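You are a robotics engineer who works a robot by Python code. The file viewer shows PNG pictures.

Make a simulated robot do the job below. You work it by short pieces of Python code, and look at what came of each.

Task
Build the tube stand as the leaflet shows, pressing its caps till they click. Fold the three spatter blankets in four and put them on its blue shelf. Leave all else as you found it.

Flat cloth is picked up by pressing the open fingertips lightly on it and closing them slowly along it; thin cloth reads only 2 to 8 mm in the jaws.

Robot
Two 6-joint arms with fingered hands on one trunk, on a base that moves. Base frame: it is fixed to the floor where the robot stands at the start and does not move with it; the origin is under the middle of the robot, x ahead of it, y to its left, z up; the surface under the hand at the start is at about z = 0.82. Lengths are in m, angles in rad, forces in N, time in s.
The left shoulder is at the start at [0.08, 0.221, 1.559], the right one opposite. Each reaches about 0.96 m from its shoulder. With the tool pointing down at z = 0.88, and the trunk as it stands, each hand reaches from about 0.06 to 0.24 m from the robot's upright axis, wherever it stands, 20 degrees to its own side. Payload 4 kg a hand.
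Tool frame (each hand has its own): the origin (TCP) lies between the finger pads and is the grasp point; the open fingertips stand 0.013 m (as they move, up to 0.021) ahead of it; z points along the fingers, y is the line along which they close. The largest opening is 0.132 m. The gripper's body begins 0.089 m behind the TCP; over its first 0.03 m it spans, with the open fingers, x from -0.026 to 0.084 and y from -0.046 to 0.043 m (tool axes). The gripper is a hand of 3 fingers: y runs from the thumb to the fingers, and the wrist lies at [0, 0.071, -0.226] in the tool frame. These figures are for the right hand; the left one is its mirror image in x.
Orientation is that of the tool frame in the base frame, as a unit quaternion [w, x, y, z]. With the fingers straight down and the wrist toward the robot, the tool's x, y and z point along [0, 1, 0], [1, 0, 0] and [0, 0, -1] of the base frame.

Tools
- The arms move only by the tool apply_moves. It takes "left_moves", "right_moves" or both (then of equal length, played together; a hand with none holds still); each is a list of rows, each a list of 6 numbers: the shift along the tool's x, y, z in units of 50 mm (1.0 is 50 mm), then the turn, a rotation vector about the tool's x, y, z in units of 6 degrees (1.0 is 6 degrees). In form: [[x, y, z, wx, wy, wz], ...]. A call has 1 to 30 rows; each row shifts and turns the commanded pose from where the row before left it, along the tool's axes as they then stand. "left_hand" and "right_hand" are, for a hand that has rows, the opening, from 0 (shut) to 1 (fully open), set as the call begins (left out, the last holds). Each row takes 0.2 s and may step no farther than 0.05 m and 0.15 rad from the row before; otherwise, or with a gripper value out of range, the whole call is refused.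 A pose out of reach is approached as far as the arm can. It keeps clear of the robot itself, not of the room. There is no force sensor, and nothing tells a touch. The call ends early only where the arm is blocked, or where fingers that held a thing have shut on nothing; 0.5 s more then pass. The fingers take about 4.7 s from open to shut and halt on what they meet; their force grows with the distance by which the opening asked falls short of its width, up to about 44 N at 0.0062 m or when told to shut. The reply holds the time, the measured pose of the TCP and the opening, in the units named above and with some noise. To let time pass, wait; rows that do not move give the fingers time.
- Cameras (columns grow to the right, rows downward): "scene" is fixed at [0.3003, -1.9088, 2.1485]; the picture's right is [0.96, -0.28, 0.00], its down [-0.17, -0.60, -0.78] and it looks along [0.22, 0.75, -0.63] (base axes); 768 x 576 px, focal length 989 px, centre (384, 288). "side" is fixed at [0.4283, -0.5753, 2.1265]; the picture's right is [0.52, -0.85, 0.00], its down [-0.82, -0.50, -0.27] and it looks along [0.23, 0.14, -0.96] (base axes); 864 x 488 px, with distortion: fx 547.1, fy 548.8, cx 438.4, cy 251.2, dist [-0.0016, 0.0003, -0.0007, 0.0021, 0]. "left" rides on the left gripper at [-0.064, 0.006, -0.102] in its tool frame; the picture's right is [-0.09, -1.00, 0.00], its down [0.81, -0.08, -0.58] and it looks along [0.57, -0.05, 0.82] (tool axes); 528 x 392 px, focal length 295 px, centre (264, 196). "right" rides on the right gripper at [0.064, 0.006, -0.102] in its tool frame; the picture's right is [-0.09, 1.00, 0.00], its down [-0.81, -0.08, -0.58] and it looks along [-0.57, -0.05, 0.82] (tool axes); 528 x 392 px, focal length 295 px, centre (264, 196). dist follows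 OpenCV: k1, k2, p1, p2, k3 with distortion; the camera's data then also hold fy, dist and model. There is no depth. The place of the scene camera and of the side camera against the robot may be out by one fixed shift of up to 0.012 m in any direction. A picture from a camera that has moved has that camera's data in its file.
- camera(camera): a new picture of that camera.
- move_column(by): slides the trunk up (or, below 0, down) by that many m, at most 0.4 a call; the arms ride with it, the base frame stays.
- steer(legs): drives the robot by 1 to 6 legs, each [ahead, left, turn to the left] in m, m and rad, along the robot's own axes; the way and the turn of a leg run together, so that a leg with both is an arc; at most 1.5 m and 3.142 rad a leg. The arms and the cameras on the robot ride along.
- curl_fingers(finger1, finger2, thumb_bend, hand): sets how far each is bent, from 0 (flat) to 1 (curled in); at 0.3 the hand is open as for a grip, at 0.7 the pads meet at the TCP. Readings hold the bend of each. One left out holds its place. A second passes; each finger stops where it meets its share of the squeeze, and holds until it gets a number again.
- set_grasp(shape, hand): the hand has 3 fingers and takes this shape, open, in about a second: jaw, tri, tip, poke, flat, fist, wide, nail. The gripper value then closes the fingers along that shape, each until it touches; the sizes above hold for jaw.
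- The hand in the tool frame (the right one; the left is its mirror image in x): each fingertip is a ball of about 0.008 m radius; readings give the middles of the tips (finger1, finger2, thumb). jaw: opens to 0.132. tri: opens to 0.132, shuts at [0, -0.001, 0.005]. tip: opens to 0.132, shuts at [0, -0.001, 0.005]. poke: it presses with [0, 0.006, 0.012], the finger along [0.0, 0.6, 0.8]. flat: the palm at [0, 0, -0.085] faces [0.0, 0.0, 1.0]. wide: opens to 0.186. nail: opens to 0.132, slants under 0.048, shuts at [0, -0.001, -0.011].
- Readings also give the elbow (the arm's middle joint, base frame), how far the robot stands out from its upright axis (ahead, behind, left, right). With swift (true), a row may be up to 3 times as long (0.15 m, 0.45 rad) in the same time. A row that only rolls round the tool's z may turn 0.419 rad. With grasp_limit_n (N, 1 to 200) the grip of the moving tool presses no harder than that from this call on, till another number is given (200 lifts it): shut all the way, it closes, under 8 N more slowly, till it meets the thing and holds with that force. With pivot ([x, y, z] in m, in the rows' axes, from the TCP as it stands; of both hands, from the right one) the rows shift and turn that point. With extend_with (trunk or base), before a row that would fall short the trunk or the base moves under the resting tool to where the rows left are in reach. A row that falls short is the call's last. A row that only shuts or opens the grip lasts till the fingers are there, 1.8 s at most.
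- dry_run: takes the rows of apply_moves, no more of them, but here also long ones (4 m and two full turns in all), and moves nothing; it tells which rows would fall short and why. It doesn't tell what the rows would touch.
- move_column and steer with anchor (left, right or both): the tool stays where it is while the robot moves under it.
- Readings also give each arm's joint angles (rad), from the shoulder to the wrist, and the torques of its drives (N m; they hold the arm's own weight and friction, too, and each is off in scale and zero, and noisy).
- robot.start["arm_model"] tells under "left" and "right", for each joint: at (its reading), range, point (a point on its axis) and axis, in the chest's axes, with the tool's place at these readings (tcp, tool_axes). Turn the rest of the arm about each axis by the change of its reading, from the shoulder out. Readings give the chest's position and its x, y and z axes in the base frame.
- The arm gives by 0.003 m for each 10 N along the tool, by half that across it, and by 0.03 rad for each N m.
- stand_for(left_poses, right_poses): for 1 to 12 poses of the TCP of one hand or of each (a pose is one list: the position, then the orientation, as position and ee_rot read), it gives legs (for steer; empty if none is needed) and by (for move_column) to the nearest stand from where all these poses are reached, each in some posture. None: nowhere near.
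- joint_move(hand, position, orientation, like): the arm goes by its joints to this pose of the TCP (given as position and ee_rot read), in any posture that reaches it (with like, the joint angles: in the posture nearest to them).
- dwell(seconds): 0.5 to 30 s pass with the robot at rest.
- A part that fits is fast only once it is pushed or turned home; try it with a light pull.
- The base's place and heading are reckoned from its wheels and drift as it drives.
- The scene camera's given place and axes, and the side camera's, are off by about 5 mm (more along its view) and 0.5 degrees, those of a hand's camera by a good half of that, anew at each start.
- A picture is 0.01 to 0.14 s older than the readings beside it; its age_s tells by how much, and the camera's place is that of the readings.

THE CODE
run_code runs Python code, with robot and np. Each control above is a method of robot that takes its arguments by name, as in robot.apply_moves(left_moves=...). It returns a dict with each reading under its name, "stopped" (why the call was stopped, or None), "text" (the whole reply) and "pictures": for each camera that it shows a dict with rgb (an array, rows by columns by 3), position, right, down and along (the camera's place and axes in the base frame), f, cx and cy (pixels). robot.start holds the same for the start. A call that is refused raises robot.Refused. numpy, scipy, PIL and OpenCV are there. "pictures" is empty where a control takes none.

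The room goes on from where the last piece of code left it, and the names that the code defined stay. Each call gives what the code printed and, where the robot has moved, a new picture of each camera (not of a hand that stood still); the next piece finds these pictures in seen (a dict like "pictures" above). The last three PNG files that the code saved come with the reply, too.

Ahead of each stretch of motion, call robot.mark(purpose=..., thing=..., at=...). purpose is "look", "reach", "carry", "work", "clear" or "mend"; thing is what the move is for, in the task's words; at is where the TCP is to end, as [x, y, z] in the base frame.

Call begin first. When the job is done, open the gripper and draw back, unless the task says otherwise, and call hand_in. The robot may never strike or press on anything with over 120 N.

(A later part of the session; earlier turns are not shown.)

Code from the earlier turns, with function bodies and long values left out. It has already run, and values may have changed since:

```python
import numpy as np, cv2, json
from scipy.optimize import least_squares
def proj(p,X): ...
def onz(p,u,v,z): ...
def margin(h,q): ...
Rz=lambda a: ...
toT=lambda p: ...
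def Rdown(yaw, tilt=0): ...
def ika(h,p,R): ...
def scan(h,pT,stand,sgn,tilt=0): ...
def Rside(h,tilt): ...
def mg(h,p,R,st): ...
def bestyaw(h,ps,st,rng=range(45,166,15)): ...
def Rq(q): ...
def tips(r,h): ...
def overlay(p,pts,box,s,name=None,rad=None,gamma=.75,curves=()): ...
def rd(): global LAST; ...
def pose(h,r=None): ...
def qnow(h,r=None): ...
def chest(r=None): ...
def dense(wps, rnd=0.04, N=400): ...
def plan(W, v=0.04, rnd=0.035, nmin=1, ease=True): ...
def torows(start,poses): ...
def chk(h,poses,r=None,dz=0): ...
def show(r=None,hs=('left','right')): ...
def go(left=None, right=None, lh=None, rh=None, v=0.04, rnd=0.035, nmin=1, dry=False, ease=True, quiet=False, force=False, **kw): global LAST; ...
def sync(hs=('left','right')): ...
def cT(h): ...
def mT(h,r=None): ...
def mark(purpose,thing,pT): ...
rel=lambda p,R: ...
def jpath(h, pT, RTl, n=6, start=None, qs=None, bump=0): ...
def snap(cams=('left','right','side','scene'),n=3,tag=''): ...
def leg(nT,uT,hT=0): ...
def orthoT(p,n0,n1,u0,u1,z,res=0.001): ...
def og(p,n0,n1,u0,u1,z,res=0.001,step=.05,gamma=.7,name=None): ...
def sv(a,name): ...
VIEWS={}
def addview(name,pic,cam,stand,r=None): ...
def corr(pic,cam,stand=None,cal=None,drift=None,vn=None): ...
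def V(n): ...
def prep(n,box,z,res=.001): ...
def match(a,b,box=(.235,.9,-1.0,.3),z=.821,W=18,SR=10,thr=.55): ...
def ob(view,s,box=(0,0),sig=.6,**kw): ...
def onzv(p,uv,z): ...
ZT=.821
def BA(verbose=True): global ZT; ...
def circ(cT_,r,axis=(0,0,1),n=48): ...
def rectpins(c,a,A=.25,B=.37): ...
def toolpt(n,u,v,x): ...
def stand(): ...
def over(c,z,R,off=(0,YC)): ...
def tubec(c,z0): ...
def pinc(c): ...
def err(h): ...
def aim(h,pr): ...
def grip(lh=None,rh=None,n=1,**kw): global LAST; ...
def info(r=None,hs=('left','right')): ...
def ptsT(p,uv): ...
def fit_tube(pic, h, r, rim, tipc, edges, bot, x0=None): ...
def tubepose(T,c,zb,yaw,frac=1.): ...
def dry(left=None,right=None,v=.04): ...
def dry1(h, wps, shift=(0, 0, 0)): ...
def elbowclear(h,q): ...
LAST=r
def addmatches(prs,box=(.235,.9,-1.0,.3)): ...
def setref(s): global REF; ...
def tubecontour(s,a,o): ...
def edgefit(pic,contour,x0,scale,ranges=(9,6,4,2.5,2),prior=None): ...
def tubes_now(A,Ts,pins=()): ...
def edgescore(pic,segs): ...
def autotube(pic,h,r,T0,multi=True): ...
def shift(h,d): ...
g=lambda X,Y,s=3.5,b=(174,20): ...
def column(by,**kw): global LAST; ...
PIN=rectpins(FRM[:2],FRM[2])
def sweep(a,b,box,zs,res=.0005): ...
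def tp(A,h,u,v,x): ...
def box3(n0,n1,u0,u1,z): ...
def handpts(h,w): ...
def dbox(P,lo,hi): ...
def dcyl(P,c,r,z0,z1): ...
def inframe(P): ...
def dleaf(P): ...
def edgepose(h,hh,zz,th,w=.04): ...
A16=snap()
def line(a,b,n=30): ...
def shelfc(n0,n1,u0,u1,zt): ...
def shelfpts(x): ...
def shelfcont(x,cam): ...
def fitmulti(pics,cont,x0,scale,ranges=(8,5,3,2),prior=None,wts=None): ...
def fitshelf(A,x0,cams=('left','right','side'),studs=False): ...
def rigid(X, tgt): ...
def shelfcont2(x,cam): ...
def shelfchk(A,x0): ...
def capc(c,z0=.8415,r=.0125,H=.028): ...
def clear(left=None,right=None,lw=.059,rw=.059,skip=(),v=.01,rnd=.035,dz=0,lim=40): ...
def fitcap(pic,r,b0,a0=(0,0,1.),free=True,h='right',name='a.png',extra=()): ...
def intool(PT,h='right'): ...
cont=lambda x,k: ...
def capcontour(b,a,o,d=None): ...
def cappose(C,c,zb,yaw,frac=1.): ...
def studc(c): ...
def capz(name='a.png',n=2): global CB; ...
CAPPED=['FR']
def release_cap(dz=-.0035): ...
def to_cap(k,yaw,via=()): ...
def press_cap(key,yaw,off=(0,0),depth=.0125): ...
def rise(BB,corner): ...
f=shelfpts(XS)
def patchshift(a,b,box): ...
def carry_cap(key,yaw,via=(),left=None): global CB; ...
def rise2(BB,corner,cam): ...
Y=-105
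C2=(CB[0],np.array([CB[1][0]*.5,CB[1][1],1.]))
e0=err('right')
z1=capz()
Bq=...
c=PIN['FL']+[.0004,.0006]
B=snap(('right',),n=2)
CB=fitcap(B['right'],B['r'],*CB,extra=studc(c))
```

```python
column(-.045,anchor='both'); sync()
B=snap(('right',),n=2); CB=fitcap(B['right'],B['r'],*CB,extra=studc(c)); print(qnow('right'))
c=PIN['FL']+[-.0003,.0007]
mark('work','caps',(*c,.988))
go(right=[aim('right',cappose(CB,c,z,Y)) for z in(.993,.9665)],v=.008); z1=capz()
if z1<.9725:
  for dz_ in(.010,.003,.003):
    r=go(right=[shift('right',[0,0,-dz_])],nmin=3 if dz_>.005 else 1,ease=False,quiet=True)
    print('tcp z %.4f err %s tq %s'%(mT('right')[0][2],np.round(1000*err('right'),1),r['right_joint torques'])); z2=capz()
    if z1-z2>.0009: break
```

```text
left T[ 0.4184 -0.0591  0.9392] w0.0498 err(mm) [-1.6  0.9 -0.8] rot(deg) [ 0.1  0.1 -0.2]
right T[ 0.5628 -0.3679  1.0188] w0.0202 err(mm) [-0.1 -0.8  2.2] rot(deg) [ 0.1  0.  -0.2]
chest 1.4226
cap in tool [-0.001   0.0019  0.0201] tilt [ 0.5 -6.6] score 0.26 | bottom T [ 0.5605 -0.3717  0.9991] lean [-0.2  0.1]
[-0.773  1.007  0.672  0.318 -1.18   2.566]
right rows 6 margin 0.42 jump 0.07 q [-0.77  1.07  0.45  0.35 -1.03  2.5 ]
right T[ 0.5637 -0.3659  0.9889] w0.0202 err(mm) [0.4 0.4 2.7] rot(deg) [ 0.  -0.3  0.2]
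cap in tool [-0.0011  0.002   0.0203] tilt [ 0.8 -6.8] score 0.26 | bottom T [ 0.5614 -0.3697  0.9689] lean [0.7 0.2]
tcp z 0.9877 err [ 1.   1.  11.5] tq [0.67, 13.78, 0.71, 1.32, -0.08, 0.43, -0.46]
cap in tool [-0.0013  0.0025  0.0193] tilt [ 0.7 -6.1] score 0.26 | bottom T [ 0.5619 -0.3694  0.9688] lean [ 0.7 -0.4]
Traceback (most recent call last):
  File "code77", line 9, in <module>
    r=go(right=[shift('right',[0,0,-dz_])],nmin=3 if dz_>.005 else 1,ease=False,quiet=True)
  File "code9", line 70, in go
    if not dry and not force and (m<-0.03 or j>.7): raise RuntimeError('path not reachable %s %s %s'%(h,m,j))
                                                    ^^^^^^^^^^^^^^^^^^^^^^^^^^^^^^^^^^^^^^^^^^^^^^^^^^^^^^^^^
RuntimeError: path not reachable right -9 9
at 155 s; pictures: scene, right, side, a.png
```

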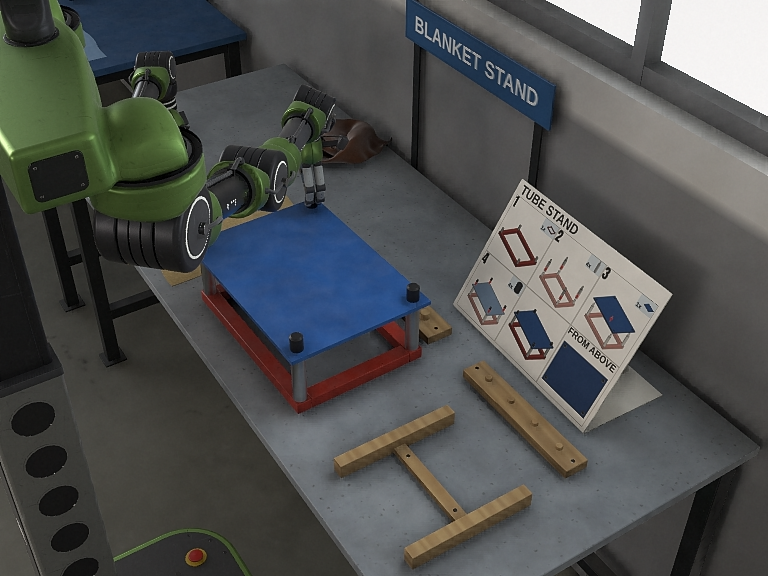

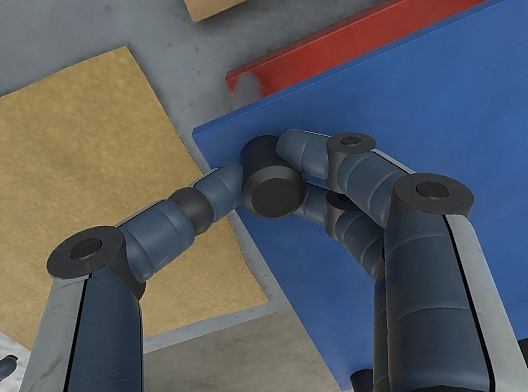

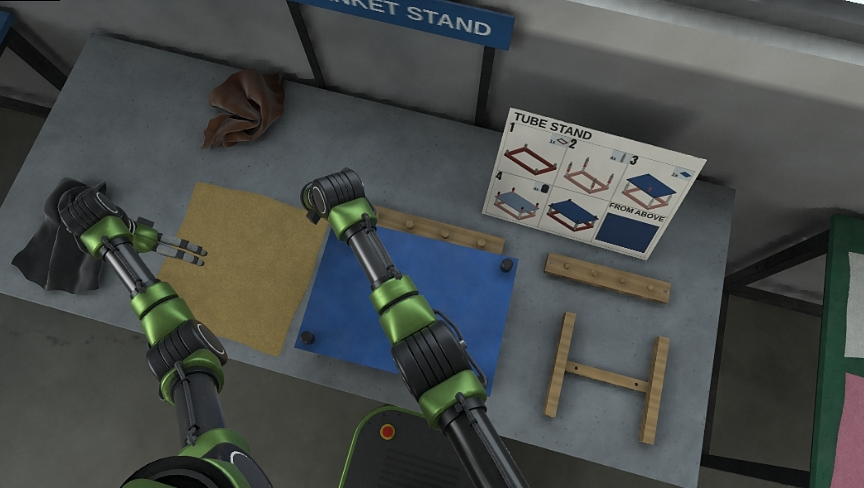

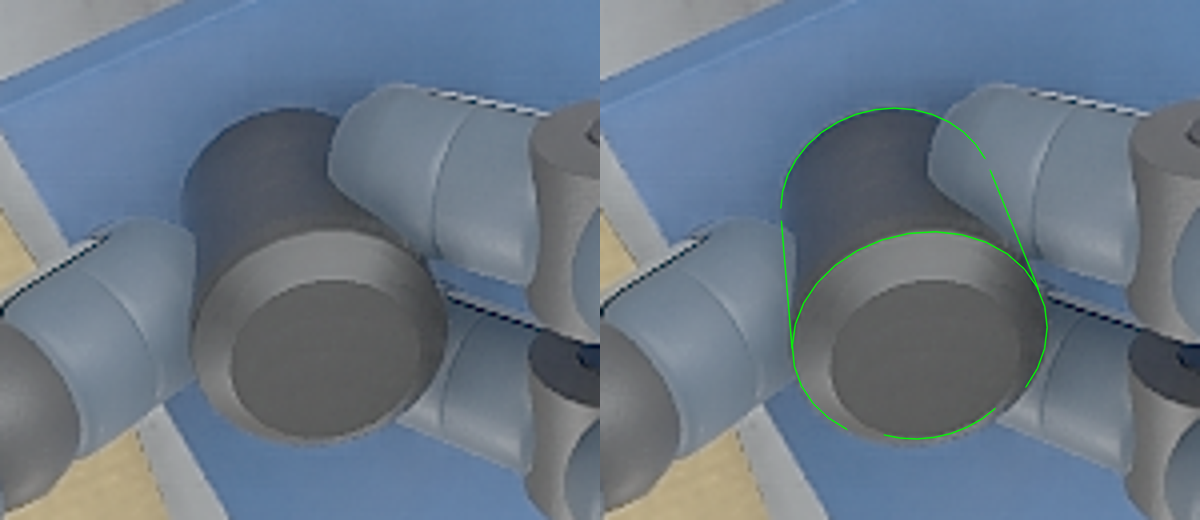

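```python
print(qnow('right'))
for i in range(3):
    column(-.003); print(LAST['right_joint torques'],LAST['right_fingertips']); z2=capz()
    if z1-z2>.0008: break
```

```text
[-0.775  1.061  0.473  0.337 -1.038  2.506]
left T[ 0.4178 -0.0599  0.9374] w0.0498 err(mm) [-0.6 -0.8  1.6] rot(deg) [-0.  -0.1 -0.1]
right T[ 0.5642 -0.3649  0.9863] w0.0211 err(mm) [ 0.9  1.4 13.5] rot(deg) [ 0.1 -0.5  0.1]
chest 1.4172
[-0.07, 11.79, 0.78, 0.32, -0.01, 0.64, -0.49] [[0.0117, 0.0163, 0.0044], [-0.0117, 0.017, 0.0037], [0.0002, -0.0122, -0.0006]]
cap in tool [-0.0011  0.0029  0.019 ] tilt [ 0.4 -6.4] score 0.26 | bottom T [ 0.5619 -0.3694  0.9678] lean [ 0.4 -0. ]
at 156 s; pictures: scene, side, a.png
```

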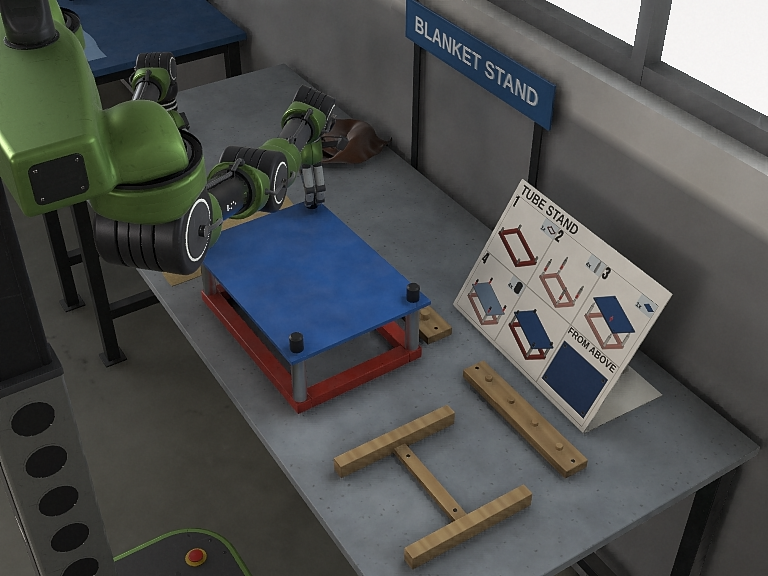

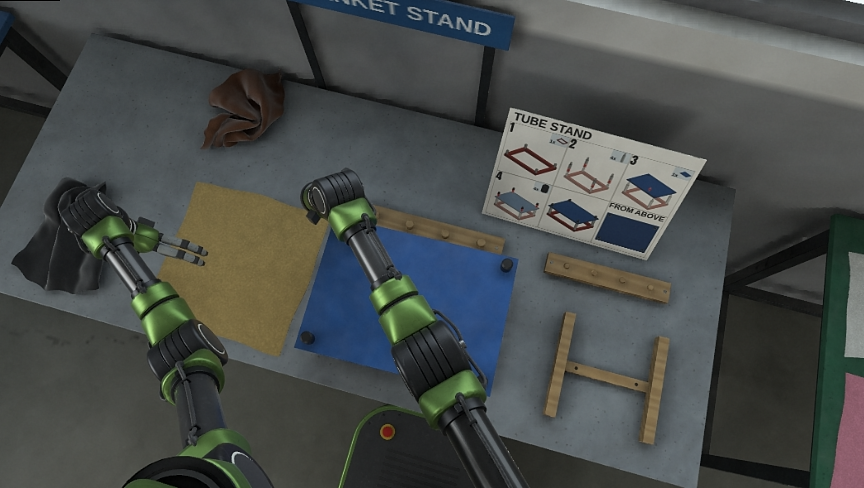

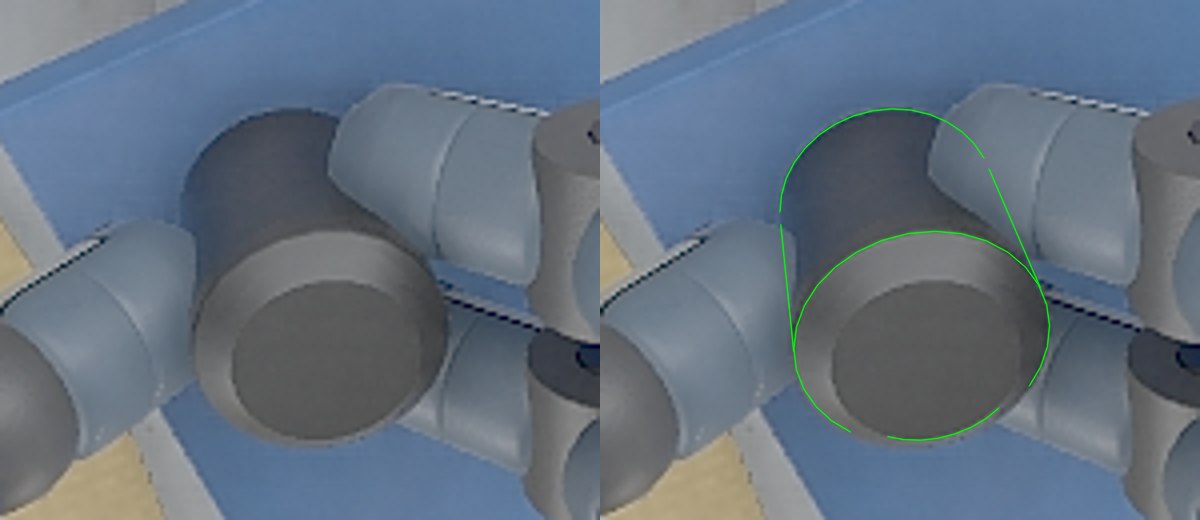

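```python
Bp=snap(('right','scene'),n=3)
go(right=[shift('right',[0,0,.0188])],nmin=5,ease=False); capz(); info(hs=['right'])
Bq=snap(('right','scene'),n=3); rise((Bp,Bq),toT(f([[.15,.12,0]]))[0]); rise((Bp,Bq),toT(f([[.15,.17,0]]))[0]); rise((Bp,Bq),toT(f([[.15,-.21,-.004]]))[0])
```

```text
right rows 5 margin -9 jump 9 q None
Traceback (most recent call last):
  File "code79", line 3, in <module>
    go(right=[shift('right',[0,0,.0188])],nmin=5,ease=False); capz(); info(hs=['right'])
    ~~^^^^^^^^^^^^^^^^^^^^^^^^^^^^^^^^^^^^^^^^^^^^^^^^^^^^^^
  File "code9", line 70, in go
    if not dry and not force and (m<-0.03 or j>.7): raise RuntimeError('path not reachable %s %s %s'%(h,m,j))
                                                    ^^^^^^^^^^^^^^^^^^^^^^^^^^^^^^^^^^^^^^^^^^^^^^^^^^^^^^^^^
RuntimeError: path not reachable right -9 9
at 156 s; pictures: none, as the robot has not moved
```

```python
column(.0195); capz(); info(hs=['right'])
Bq=snap(('right','scene'),n=3); rise((Bp,Bq),toT(f([[.15,.12,0]]))[0]); rise((Bp,Bq),toT(f([[.15,.17,0]]))[0]); rise((Bp,Bq),toT(f([[.15,-.21,-.004]]))[0])
```

```text
left T[ 0.4187 -0.059   0.9554] w0.0498 err(mm) [ 0.2  0.1 -0.1] rot(deg) [-0.1 -0.1  0. ]
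right T[ 0.5638 -0.3661  0.9893] w0.0205 err(mm) [ 0.5  0.2 -3.2] rot(deg) [-0.  -0.1  0.2]
chest 1.4369
cap in tool [-0.0008  0.0024  0.0203] tilt [ 1.  -6.5] score 0.26 | bottom T [ 0.5618 -0.3704  0.9694] lean [ 0.6 -0.3]
right tips [[0.0117, 0.0163, 0.0044], [-0.0116, 0.0166, 0.005], [-0.0001, -0.0137, 0.0008]] tq [0.3, 37.04, 0.7, 9.58, 0.53, 0.25, -0.23]
px shift [ 0.3248 -0.0579] px per mm n,u,z [[0.41, -0.24, -0.01], [-0.15, -0.23, -0.4]]
px shift [-0.3239 -0.7981] px per mm n,u,z [[0.41, -0.24, -0.02], [-0.14, -0.22, -0.39]]
px shift [0.0459 0.0129] px per mm n,u,z [[0.44, -0.3, 0.02], [-0.18, -0.29, -0.41]]
at 157 s; pictures: scene, right, left, side, a.png
```

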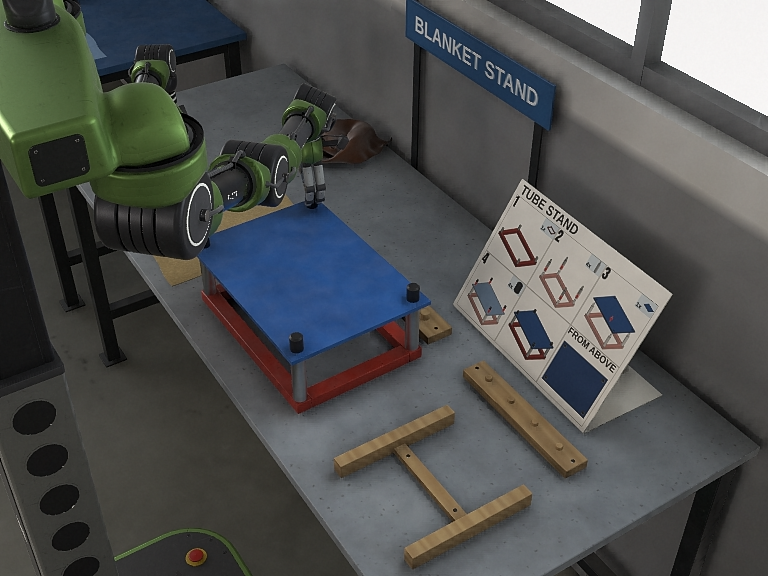

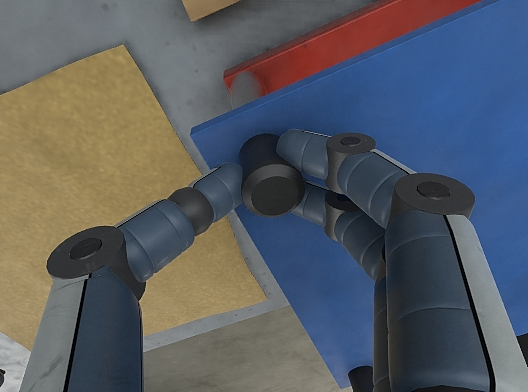

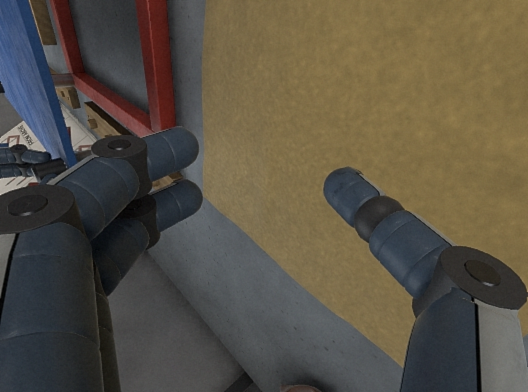

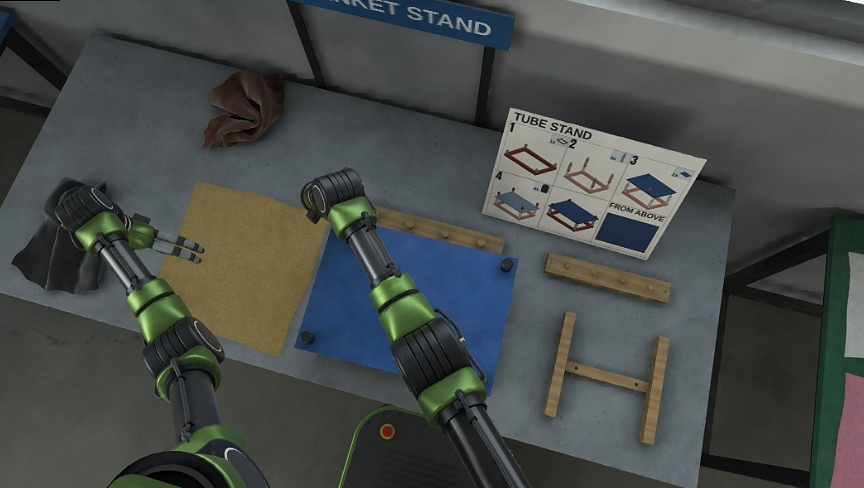

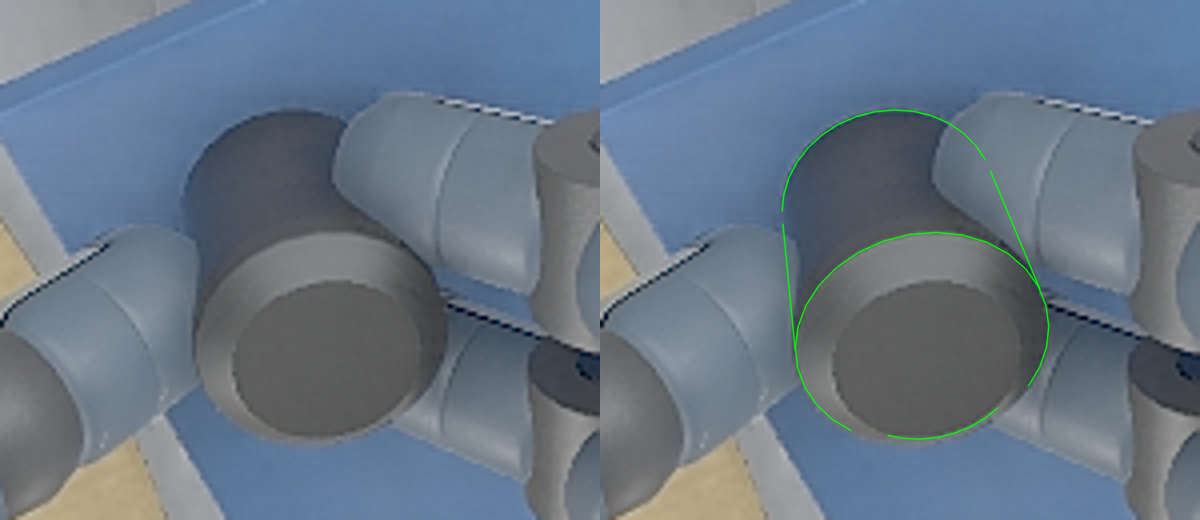

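```python
mark('clear','caps',cT('right')[0]+[0,0,.1])
go(right=[shift('right',[0,0,-.003])],nmin=1,ease=False,quiet=True,force=True); grip(rh=.5); CAPPED.append('FL')
def mg2(h,p,R,st,side):
    Rc=Rz(st[2]); s=ika(h,Rc.T@(np.array(p)-[st[0],st[1],st[3]])-[.0056,0,0],Rc.T@R)
    s=[q for q in s if q[4]<0 and q[5]*side>0 and abs(q[0])<1.9]
    if not s: return -1
    q=s[0]; return min(margin(h,q),abs(q[4])-.15,q[2]-.3,(elbowclear(h,q)-.08)*10)
for n0 in(-.08,-.02,.04):
  for cz in(1.44,1.50):
    st=(n0,-.07,0,cz); su=(n0,-.07,0,1.585); print('n0',n0,'cz',cz)
    for h,g in(('left',1),('right',-1)):
        o=[]
        for nm,n in(('near',.275),('far',.60)):
            for yaw,side in((90*g,1),(-90*g,-1)):
                o.append('%s y%d: %d/%d/%d'%(nm,yaw,100*mg2(h,(n,-.115,.835),Rdown(yaw),st,side),100*mg2(h,(n,-.115,1.05),Rdown(yaw),su,side),100*mg2(h,(n,.09,.84),Rdown(yaw),st,side)))
        o.append('| step2 y180: %d/%d/%d/%d'%tuple(100*mg2(h,(n,-.07+g*.075,z),Rdown(180,t),s_,-1) for n,z,t,s_ in((.44,.835,0,st),(.40,1.2,0,su),(.35,1.16,0,su),(.54,.99,30,su))))
        print('  ',h,*o)
```

```text
right T[ 0.5639 -0.3655  0.9888] w0.0653 err(mm) [ 0.6  0.8 -0.7] rot(deg) [-0.  -0.1  0.2]
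n0 -0.08 cz 1.44
   left near y90: 73/56/33 near y-90: -14/-31/6 far y90: -100/36/30 far y-90: -100/-100/3 | step2 y180: 30/16/23/11
   right near y-90: 59/43/66 near y90: -9/-25/-11 far y-90: 9/56/-100 far y90: -100/6/-100 | step2 y180: 30/16/23/11
n0 -0.08 cz 1.5
   left near y90: 87/56/47 near y-90: 1/-31/20 far y90: -100/36/-100 far y-90: -100/-100/-100 | step2 y180: 37/16/23/11
   right near y-90: 73/43/76 near y90: 5/-25/7 far y-90: -100/56/-100 far y90: -100/6/-100 | step2 y180: 37/16/23/11
n0 -0.02 cz 1.44
   left near y90: 65/46/36 near y-90: -21/-39/2 far y90: 51/59/46 far y-90: -100/20/35 | step2 y180: 37/20/16/13
   right near y-90: 55/35/53 near y90: -15/-33/-19 far y-90: 62/46/-100 far y90: 33/14/-100 | step2 y180: 37/20/16/13
n0 -0.02 cz 1.5
   left near y90: 84/46/42 near y-90: -5/-39/16 far y90: -100/59/46 far y-90: -100/20/32 | step2 y180: 44/20/16/13
   right near y-90: 74/35/62 near y90: 0/-33/-1 far y-90: 34/46/-100 far y90: -100/14/-100 | step2 y180: 44/20/16/13
n0 0.04 cz 1.44
   left near y90: 57/37/33 near y-90: -28/-46/-2 far y90: 70/53/39 far y-90: 22/1/25 | step2 y180: 47/6/4/16
   right near y-90: 46/26/38 near y90: -22/-40/-26 far y-90: 56/40/56 far y90: 19/2/-100 | step2 y180: 47/6/4/16
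n0 0.04 cz 1.5
   left near y90: 71/37/34 near y-90: -11/-46/11 far y90: 59/53/53 far y-90: -100/1/40 | step2 y180: 55/6/4/16
   right near y-90: 65/26/46 near y90: -6/-40/-7 far y-90: 71/40/9 far y90: 37/2/-100 | step2 y180: 55/6/4/16
at 159 s; pictures: scene, right, side
```

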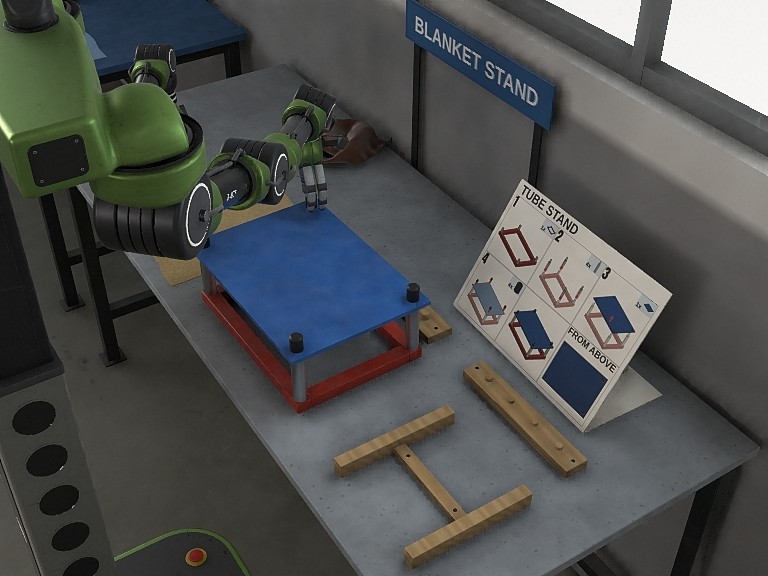

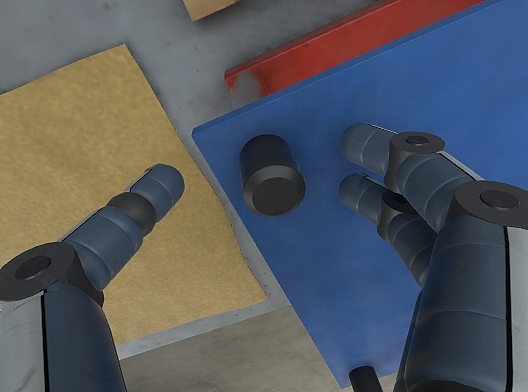

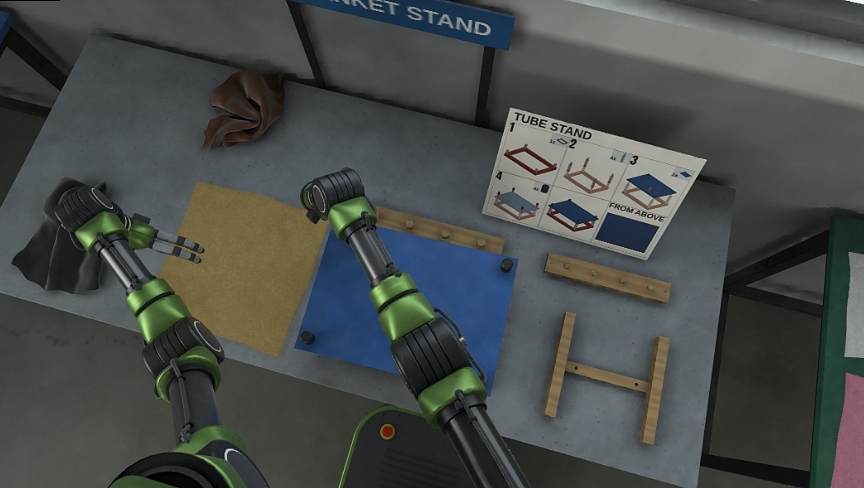

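```python
sv(np.hstack([og(V('L1'),.2,.68,-.36,.12,.824,.0007),og(corr(A16['side'],'side'),.2,.68,-.36,.12,.824,.0007)]),'a.png')
def mask_cloth(pic,box,z,col,res=.001):
    a=orthoT(pic,*box,z,res).astype(float); r_,g_,b_=a[...,0],a[...,1],a[...,2]
    m=(r_>b_*1.35)&(g_>b_*1.2) if col=='y' else (r_>g_*1.25)&(r_>b_*1.3)
    return m
m=mask_cloth(corr(A16['side'],'side'),(.2,.68,-.36,.12),.824,'y'); N,U=np.nonzero(m); N=.68-(N+.5)*.001; U=.12-(U+.5)*.001
for n_ in(.275,.44,.60): k=abs(N-n_)<.01; print(n_,U[k].min().round(4),U[k].max().round(4),((U[k].min()+U[k].max())/2).round(4))
k=abs(U+.115)<.015; print(N[k].min(),N[k].max())
```

```text
0.275 -0.2835 0.0775 -0.103
0.44 -0.2955 0.0665 -0.1145
0.6 -0.2935 0.0675 -0.113
0.2705 0.6325000000000001
at 159 s; pictures: a.png
```

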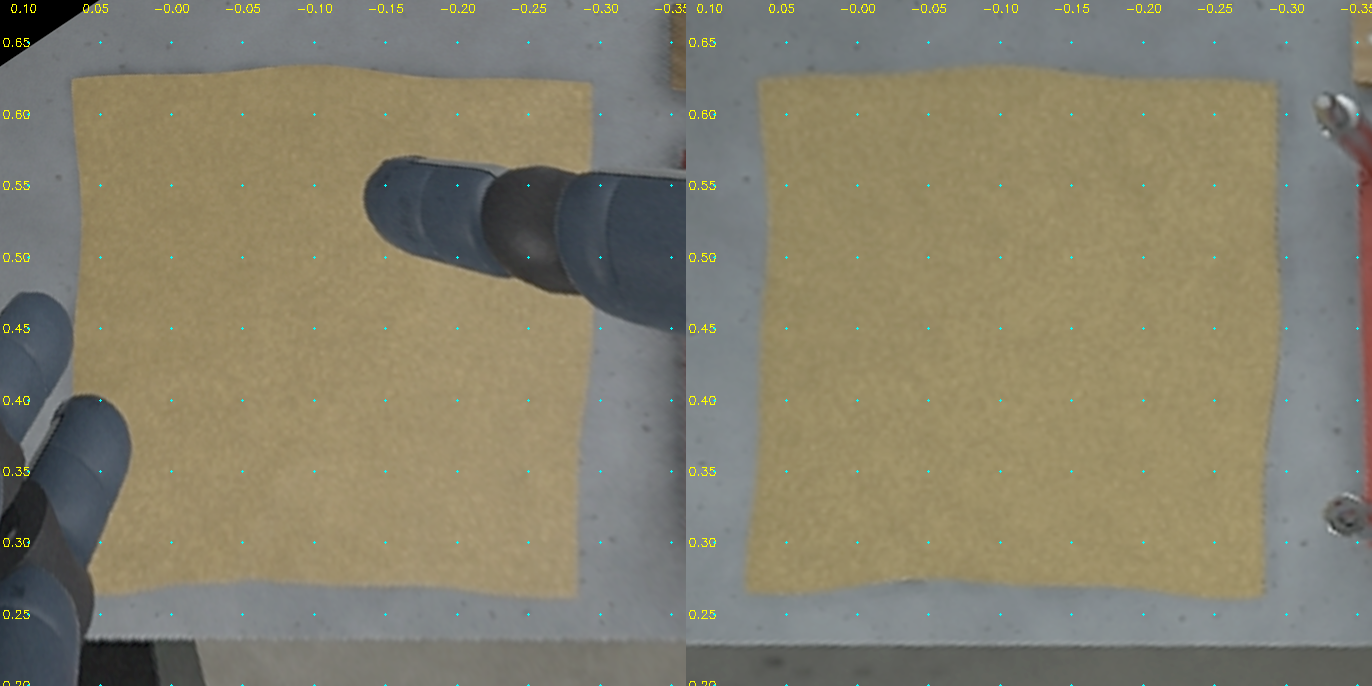

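```python
CAPSLEFT=[]
column(.12); sync()
ST=(0.01,-.05); s0=stand(); D_=np.array([s0[0]-ST[0],s0[1]-ST[1],0])
YF=np.array([.610,-.1125]); YN=np.array([.293,-.1035])
Lw=jpath('left',np.r_[YF,1.07]+D_+[-.02,.02,0],Rdown(90),n=8,bump=.02); Rw=jpath('right',np.r_[YN,1.07]+D_+[.01,-.03,0],Rdown(-90),n=8)
for (p,_),(q,_) in zip(Lw,Rw): print(p,q)
clear(Lw,Rw,.08,.08)
```

```text
left T[ 0.4195 -0.0586  1.0749] w0.0498 err(mm) [ 1.1  0.5 -0.1] rot(deg) [-0.1  0.  -0. ]
right T[ 0.5646 -0.3647  1.1081] w0.0657 err(mm) [ 1.3  1.5 -0.9] rot(deg) [-0.  -0.   0.2]
chest 1.5566
[ 0.54   -0.1256  1.0885] [ 0.5699 -0.409   1.0671]
[ 0.6388 -0.1951  1.1043] [ 0.5615 -0.4599  1.0335]
[ 0.7089 -0.2671  1.1167] [ 0.5393 -0.5148  1.0094]
[ 0.7463 -0.3431  1.1202] [ 0.5042 -0.5706  0.9962]
[ 0.7492 -0.4256  1.1124] [ 0.4577 -0.6247  0.9951]
[ 0.7176 -0.5162  1.096 ] [ 0.4019 -0.6745  1.007 ]
[ 0.6531 -0.6138  1.0787] [ 0.3396 -0.7181  1.032 ]
[ 0.5606 -0.7131  1.07  ] [ 0.2736 -0.7541  1.07  ]
left margin 0.26 jump 0.04 elbow 0.333 {}
right margin 0.2 jump 0.12 elbow 0.162 {'tubes': (23.3, 0.81, 9.0), 'shelf': (13.2, 0.56, 0.0), 'capped': (16.7, 0.81, 9.0)}
hand-hand 113
at 161 s; pictures: scene, right, left, side
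```

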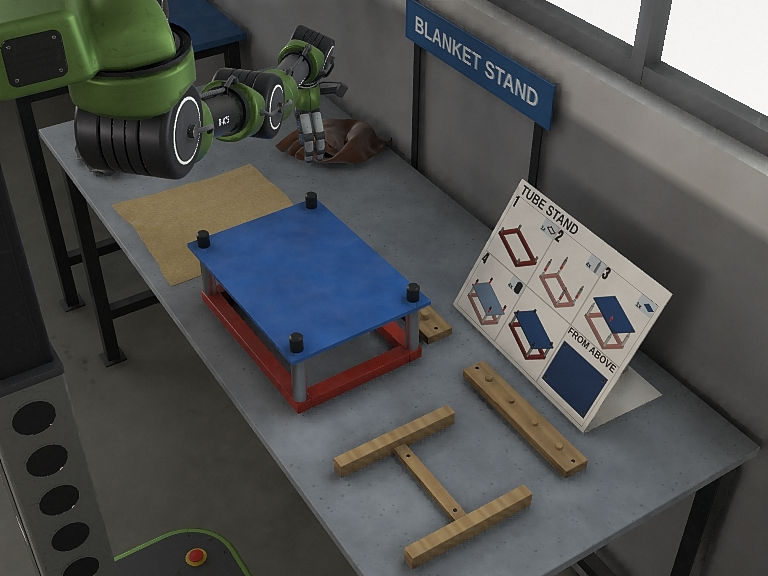

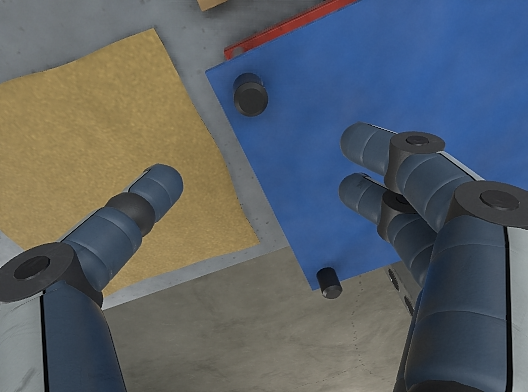

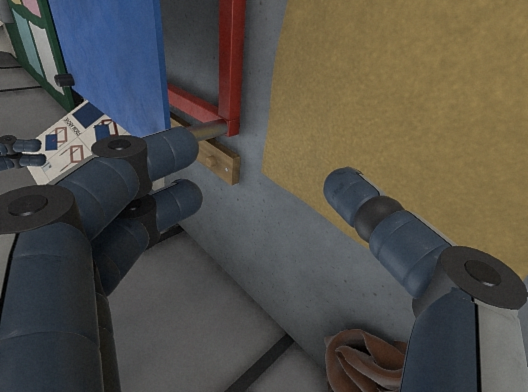

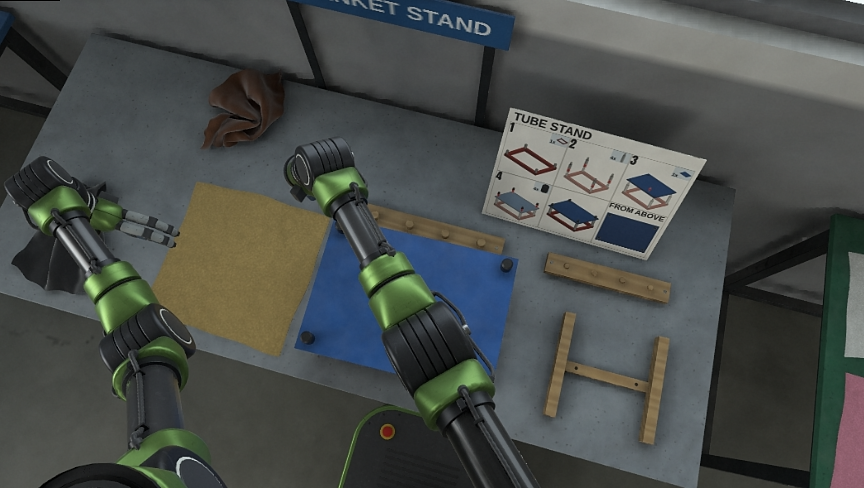

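```python
p0,_=cT('right'); Rw=[(p0+(Rw[-1][0]-p0)*(i+1)/8,Rdown(-105+15*(i+1)/8)) for i in range(8)]
clear(Lw,Rw,.08,.08)
mark('reach','yellow spatter blanket',(*YF,.835))
r=go(Lw,Rw,lh=.6,rh=.6,v=.045)
def drive(nT,uT,hT=0,**kw):
    global LAST
    r=robot.steer(legs=[leg(nT,uT,hT)],**kw); LAST=r
    if r['stopped']: print(r['text'])
    sync(); show(); print(np.round(stand(),4))
drive(*ST)
column(-.115); sync()
def register(A,cams=('left','right'),box=(.235,.95,-1.0,.55),refs=('D0','D2')):
    # drift of the odometry against the fixed side camera, from the bench's speckles
    P=[];Q=[]
    for h in cams:
        VIEWS['tmp']=dict(pic=A[h],cam=h,stand=None)
        for ref in refs:
            for m in match('tmp',ref,box,ZT,SR=22,thr=.6): P.append(m[4][:2]); Q.append(m[4][:2]+m[5][:2])
    del VIEWS['tmp']; P=np.array(P); Q=np.array(Q)
    if len(P)<5: print('few',len(P)); return None
    c0=P.mean(0); s=least_squares(lambda x:np.r_[((P-c0)@Rz(x[2])[:2,:2].T+c0+x[:2]-Q).ravel()/.0005,x[2]/.01],np.r_[np.median(Q-P,0),0],loss='cauchy',x_scale=.001)
    print(len(P),'true-told (mm)',np.round(1000*s.x[:2],1),'rot deg %.2f'%np.degrees(s.x[2]),'at',c0,'inl',(np.abs(s.fun[:-1])<2).mean().round(2)); return s.x,c0
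C1=snap(); REG=register(C1)
```

```text
left margin 0.26 jump 0.04 elbow 0.333 {}
right margin 0.2 jump 0.11 elbow 0.162 {}
hand-hand 91
left rows 26 margin 0.26 jump 0.2 q [-0.38  0.45  1.41  0.64 -1.56  2.04]
right rows 26 margin 0.2 jump 0.24 q [-0.29 -0.39  2.37  0.67 -1.7   2.04]
left T[ 0.5612 -0.7142  1.0705] w0.0800 err(mm) [ 0.6 -1.1  0.5] rot(deg) [ 0.1 -0.2  0.1]
right T[ 0.2726 -0.7551  1.0698] w0.0779 err(mm) [-1.  -1.  -0.2] rot(deg) [ 0.1 -0.2 -0.2]
left T[ 0.5874 -0.1073  1.0709] w0.0800 err(mm) [0. 0. 0.] rot(deg) [0. 0. 0.]
right T[ 0.2989 -0.1513  1.0697] w0.0779 err(mm) [0. 0. 0.] rot(deg) [0. 0. 0.]
[ 0.0081 -0.0647  0.0085  1.5567]
left T[ 0.5877 -0.1051  0.9567] w0.0800 err(mm) [0.3 2.2 0.6] rot(deg) [-0.1  0.  -0. ]
right T[ 0.299  -0.1487  0.9558] w0.0779 err(mm) [0.1 2.6 0.9] rot(deg) [0. 0. 0.]
chest 1.4419
few 3
at 173 s; pictures: scene, right, left, side
```

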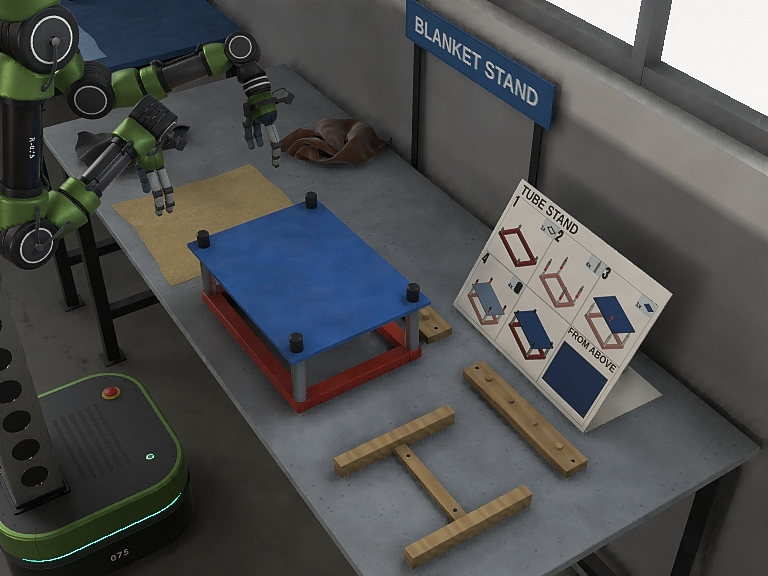

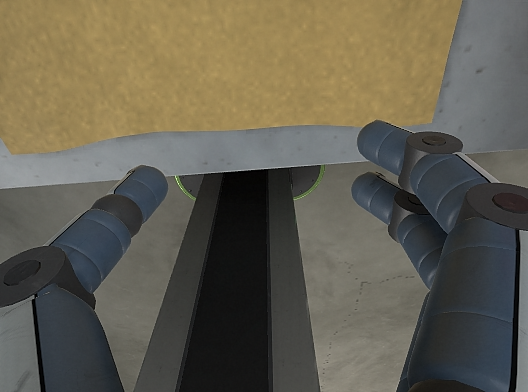

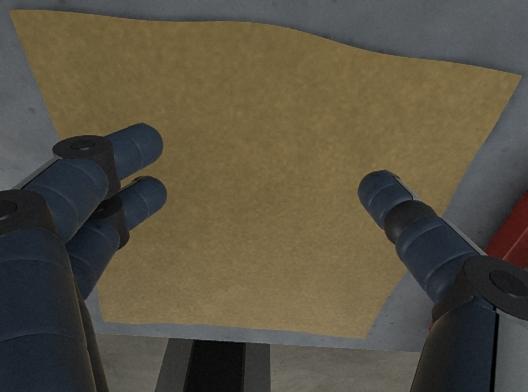

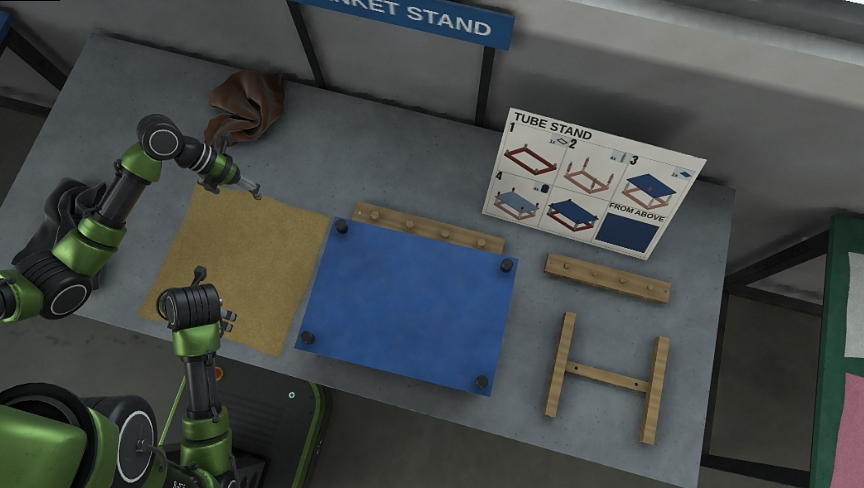

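```python
import inspect
C2=snap(['left','right','side','scene'],3)
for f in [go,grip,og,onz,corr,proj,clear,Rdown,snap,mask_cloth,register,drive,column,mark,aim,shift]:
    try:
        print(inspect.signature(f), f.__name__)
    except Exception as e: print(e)
sv(C2['left']['rgb'],'l.png'); sv(C2['right']['rgb'],'r.png'); sv(C2['side']['rgb'],'s.png')
show()
```

```text
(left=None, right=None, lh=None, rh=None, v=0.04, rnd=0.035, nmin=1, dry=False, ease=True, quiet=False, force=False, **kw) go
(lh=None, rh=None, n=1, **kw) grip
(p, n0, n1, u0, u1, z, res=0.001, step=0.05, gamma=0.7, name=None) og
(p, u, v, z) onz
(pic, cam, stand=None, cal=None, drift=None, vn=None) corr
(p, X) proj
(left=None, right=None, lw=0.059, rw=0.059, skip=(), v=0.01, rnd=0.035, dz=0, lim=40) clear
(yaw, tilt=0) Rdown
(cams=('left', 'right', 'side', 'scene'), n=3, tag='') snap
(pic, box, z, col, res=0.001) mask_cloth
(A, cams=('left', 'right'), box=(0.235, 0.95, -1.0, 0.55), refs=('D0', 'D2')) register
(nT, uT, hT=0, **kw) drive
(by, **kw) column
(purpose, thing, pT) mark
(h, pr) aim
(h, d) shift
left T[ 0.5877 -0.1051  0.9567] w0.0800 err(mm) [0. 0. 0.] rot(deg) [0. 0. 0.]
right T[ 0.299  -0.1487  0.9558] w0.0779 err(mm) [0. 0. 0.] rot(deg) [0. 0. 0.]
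at 173 s; pictures: l.png, r.png, s.png
```

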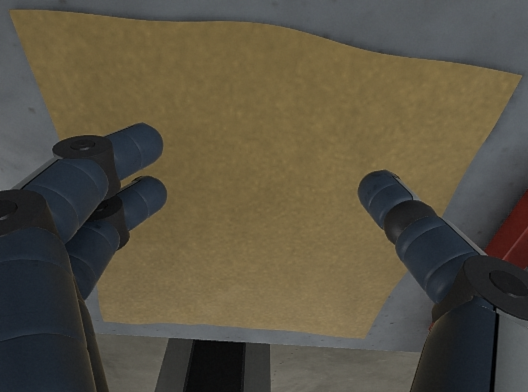

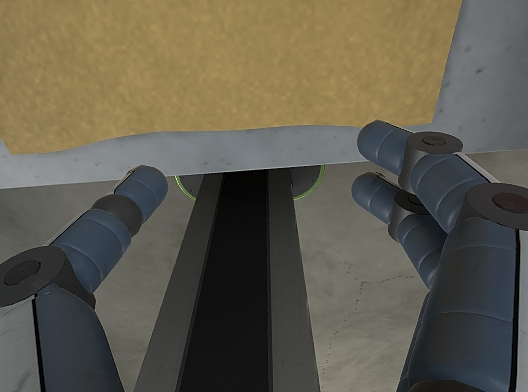

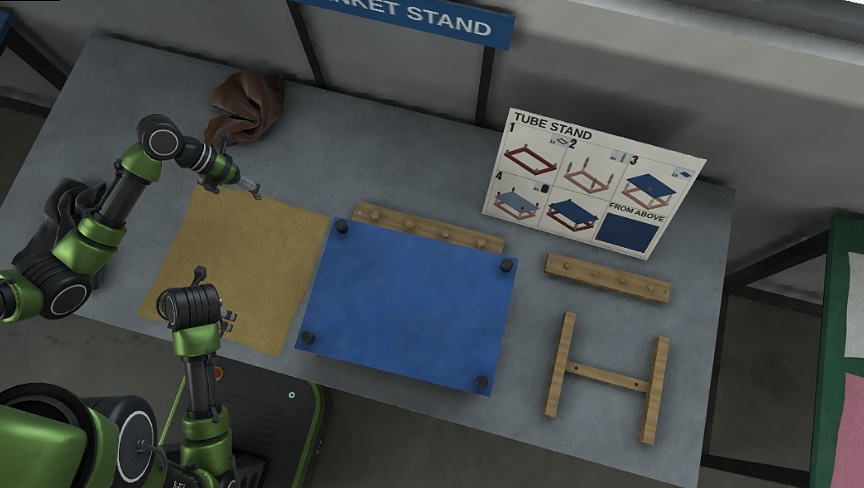

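```python
L=corr(C2['left'],'left'); Rr=corr(C2['right'],'right'); S=corr(C2['side'],'side')
def P2(p,u,v,z=0.823): return toT(onz(p,u,v,z)).round(4)
for nm,px in [('FL',(11,10)),('FR',(522,74)),('NL',(103,320)),('NR',(365,338))]: print(nm,P2(L,*px))
for nm,px in [('NL',(12,154)),('NR',(432,122))]: print(nm,P2(Rr,*px))
for nm,px in [('FR',(331,218)),('NL',(139,316)),('NR',(279,356))]: print(nm,P2(S,*px))
```

```text
FL [0.6229 0.0677 0.823 ]
FR [ 0.6222 -0.2951  0.823 ]
NL [0.2659 0.0772 0.823 ]
NR [ 0.2615 -0.2872  0.823 ]
NL [0.2623 0.0772 0.823 ]
NR [ 0.2606 -0.2865  0.823 ]
FR [ 0.6211 -0.2949  0.823 ]
NL [0.265  0.0737 0.823 ]
NR [ 0.2636 -0.2831  0.823 ]
at 173 s; pictures: none, as the robot has not moved
```

```python
YF=np.array([.610,-.1130]); YN=np.array([.292,-.1045]); al=-1.5
RL,RR=Rdown(90+al),Rdown(-90+al)
def P3(a,z): return np.array([a[0],a[1],z],float)
lw=[(P3(YF,.875),RL),(P3(YF,.8355),RL)]; rw=[(P3(YN,.875),RR),(P3(YN,.8355),RR)]
clear(lw,rw,.08,.08)
mark('reach','yellow spatter blanket',P3(YF,.8355))
r=go(lw,rw,v=.03)
print(r['left_fingertips'],r['right_fingertips'])
```

```text
left margin 0.45 jump 0.04 elbow 0.335 {'table': (1.0, 0.93, 9.0)}
right margin 0.21 jump 0.04 elbow 0.165 {'table': (1.0, 0.93, 9.0)}
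hand-hand 100
left rows 6 margin 0.47 jump 0.13 q [-0.37  0.55  0.88  0.69 -1.26  1.74]
right rows 6 margin 0.23 jump 0.1 q [-0.5  -0.4   2.02  0.62 -1.28  2.03]
left T[ 0.6102 -0.1131  0.8351] w0.0792 err(mm) [ 0.2 -0.1 -0.4] rot(deg) [ 0.1 -0.1  0.1]
right T[ 0.2929 -0.1054  0.8353] w0.0789 err(mm) [ 0.9 -0.9 -0.2] rot(deg) [-0.2  0.3  0. ]
[[-0.0111, 0.0472, 0.0046], [0.0126, 0.0477, 0.0043], [-0.0003, -0.0492, 0.0035]] [[0.0117, 0.0473, 0.0043], [-0.0124, 0.0474, 0.0054], [-0.0002, -0.0483, 0.0042]]
at 176 s; pictures: scene, right, left, side
```

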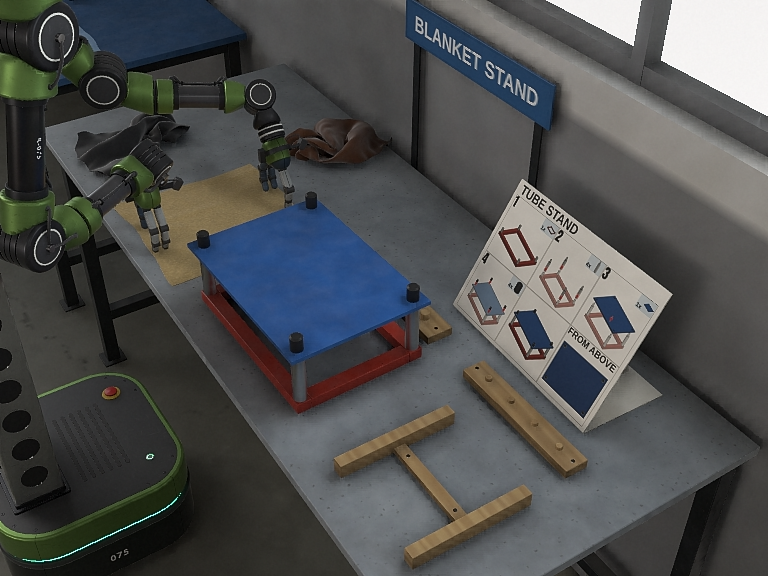

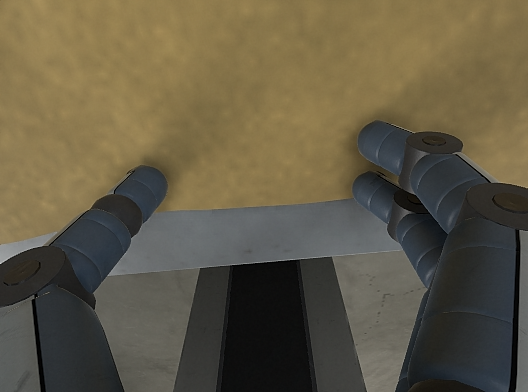

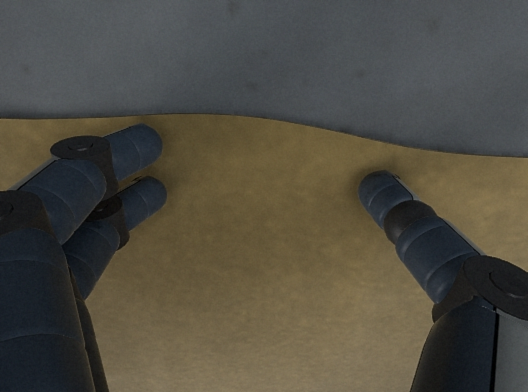

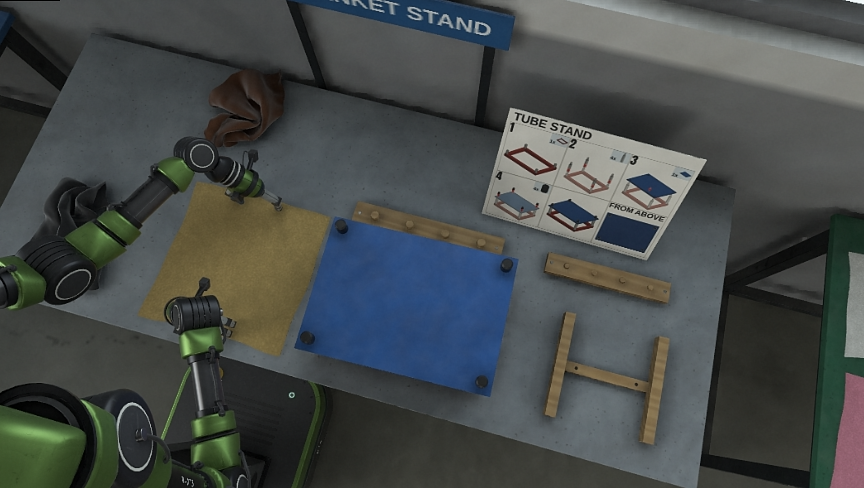

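```python
mark('work','yellow spatter blanket',P3(YF,.833))
r=go([(P3(YF,.833),RL)],[(P3(YN,.833),RR)],v=.03)
print(r['left_fingertips'],r['right_fingertips'],r['left_bend'],r['right_bend'])
```

```text
left rows 1 margin 0.76 jump 0.05 q [-0.37  0.56  0.87  0.7  -1.25  1.73]
right rows 1 margin 0.55 jump 0.02 q [-0.5  -0.4   2.01  0.62 -1.27  2.02]
left T[ 0.6102 -0.1136  0.835 ] w0.0796 err(mm) [ 0.2 -0.6  2. ] rot(deg) [ 0.1 -0.2  0.1]
right T[ 0.2929 -0.105   0.8347] w0.0787 err(mm) [ 0.9 -0.5  1.7] rot(deg) [-0.3  0.2  0. ]
[[-0.0118, 0.0473, 0.0049], [0.0126, 0.0477, 0.0043], [-0.0003, -0.0492, 0.0035]] [[0.0117, 0.0473, 0.0043], [-0.0119, 0.0477, 0.0048], [-0.0002, -0.0477, 0.0046]] [0.46, 0.46, 0.46] [0.46, 0.46, 0.46]
at 176 s; pictures: scene, side
```

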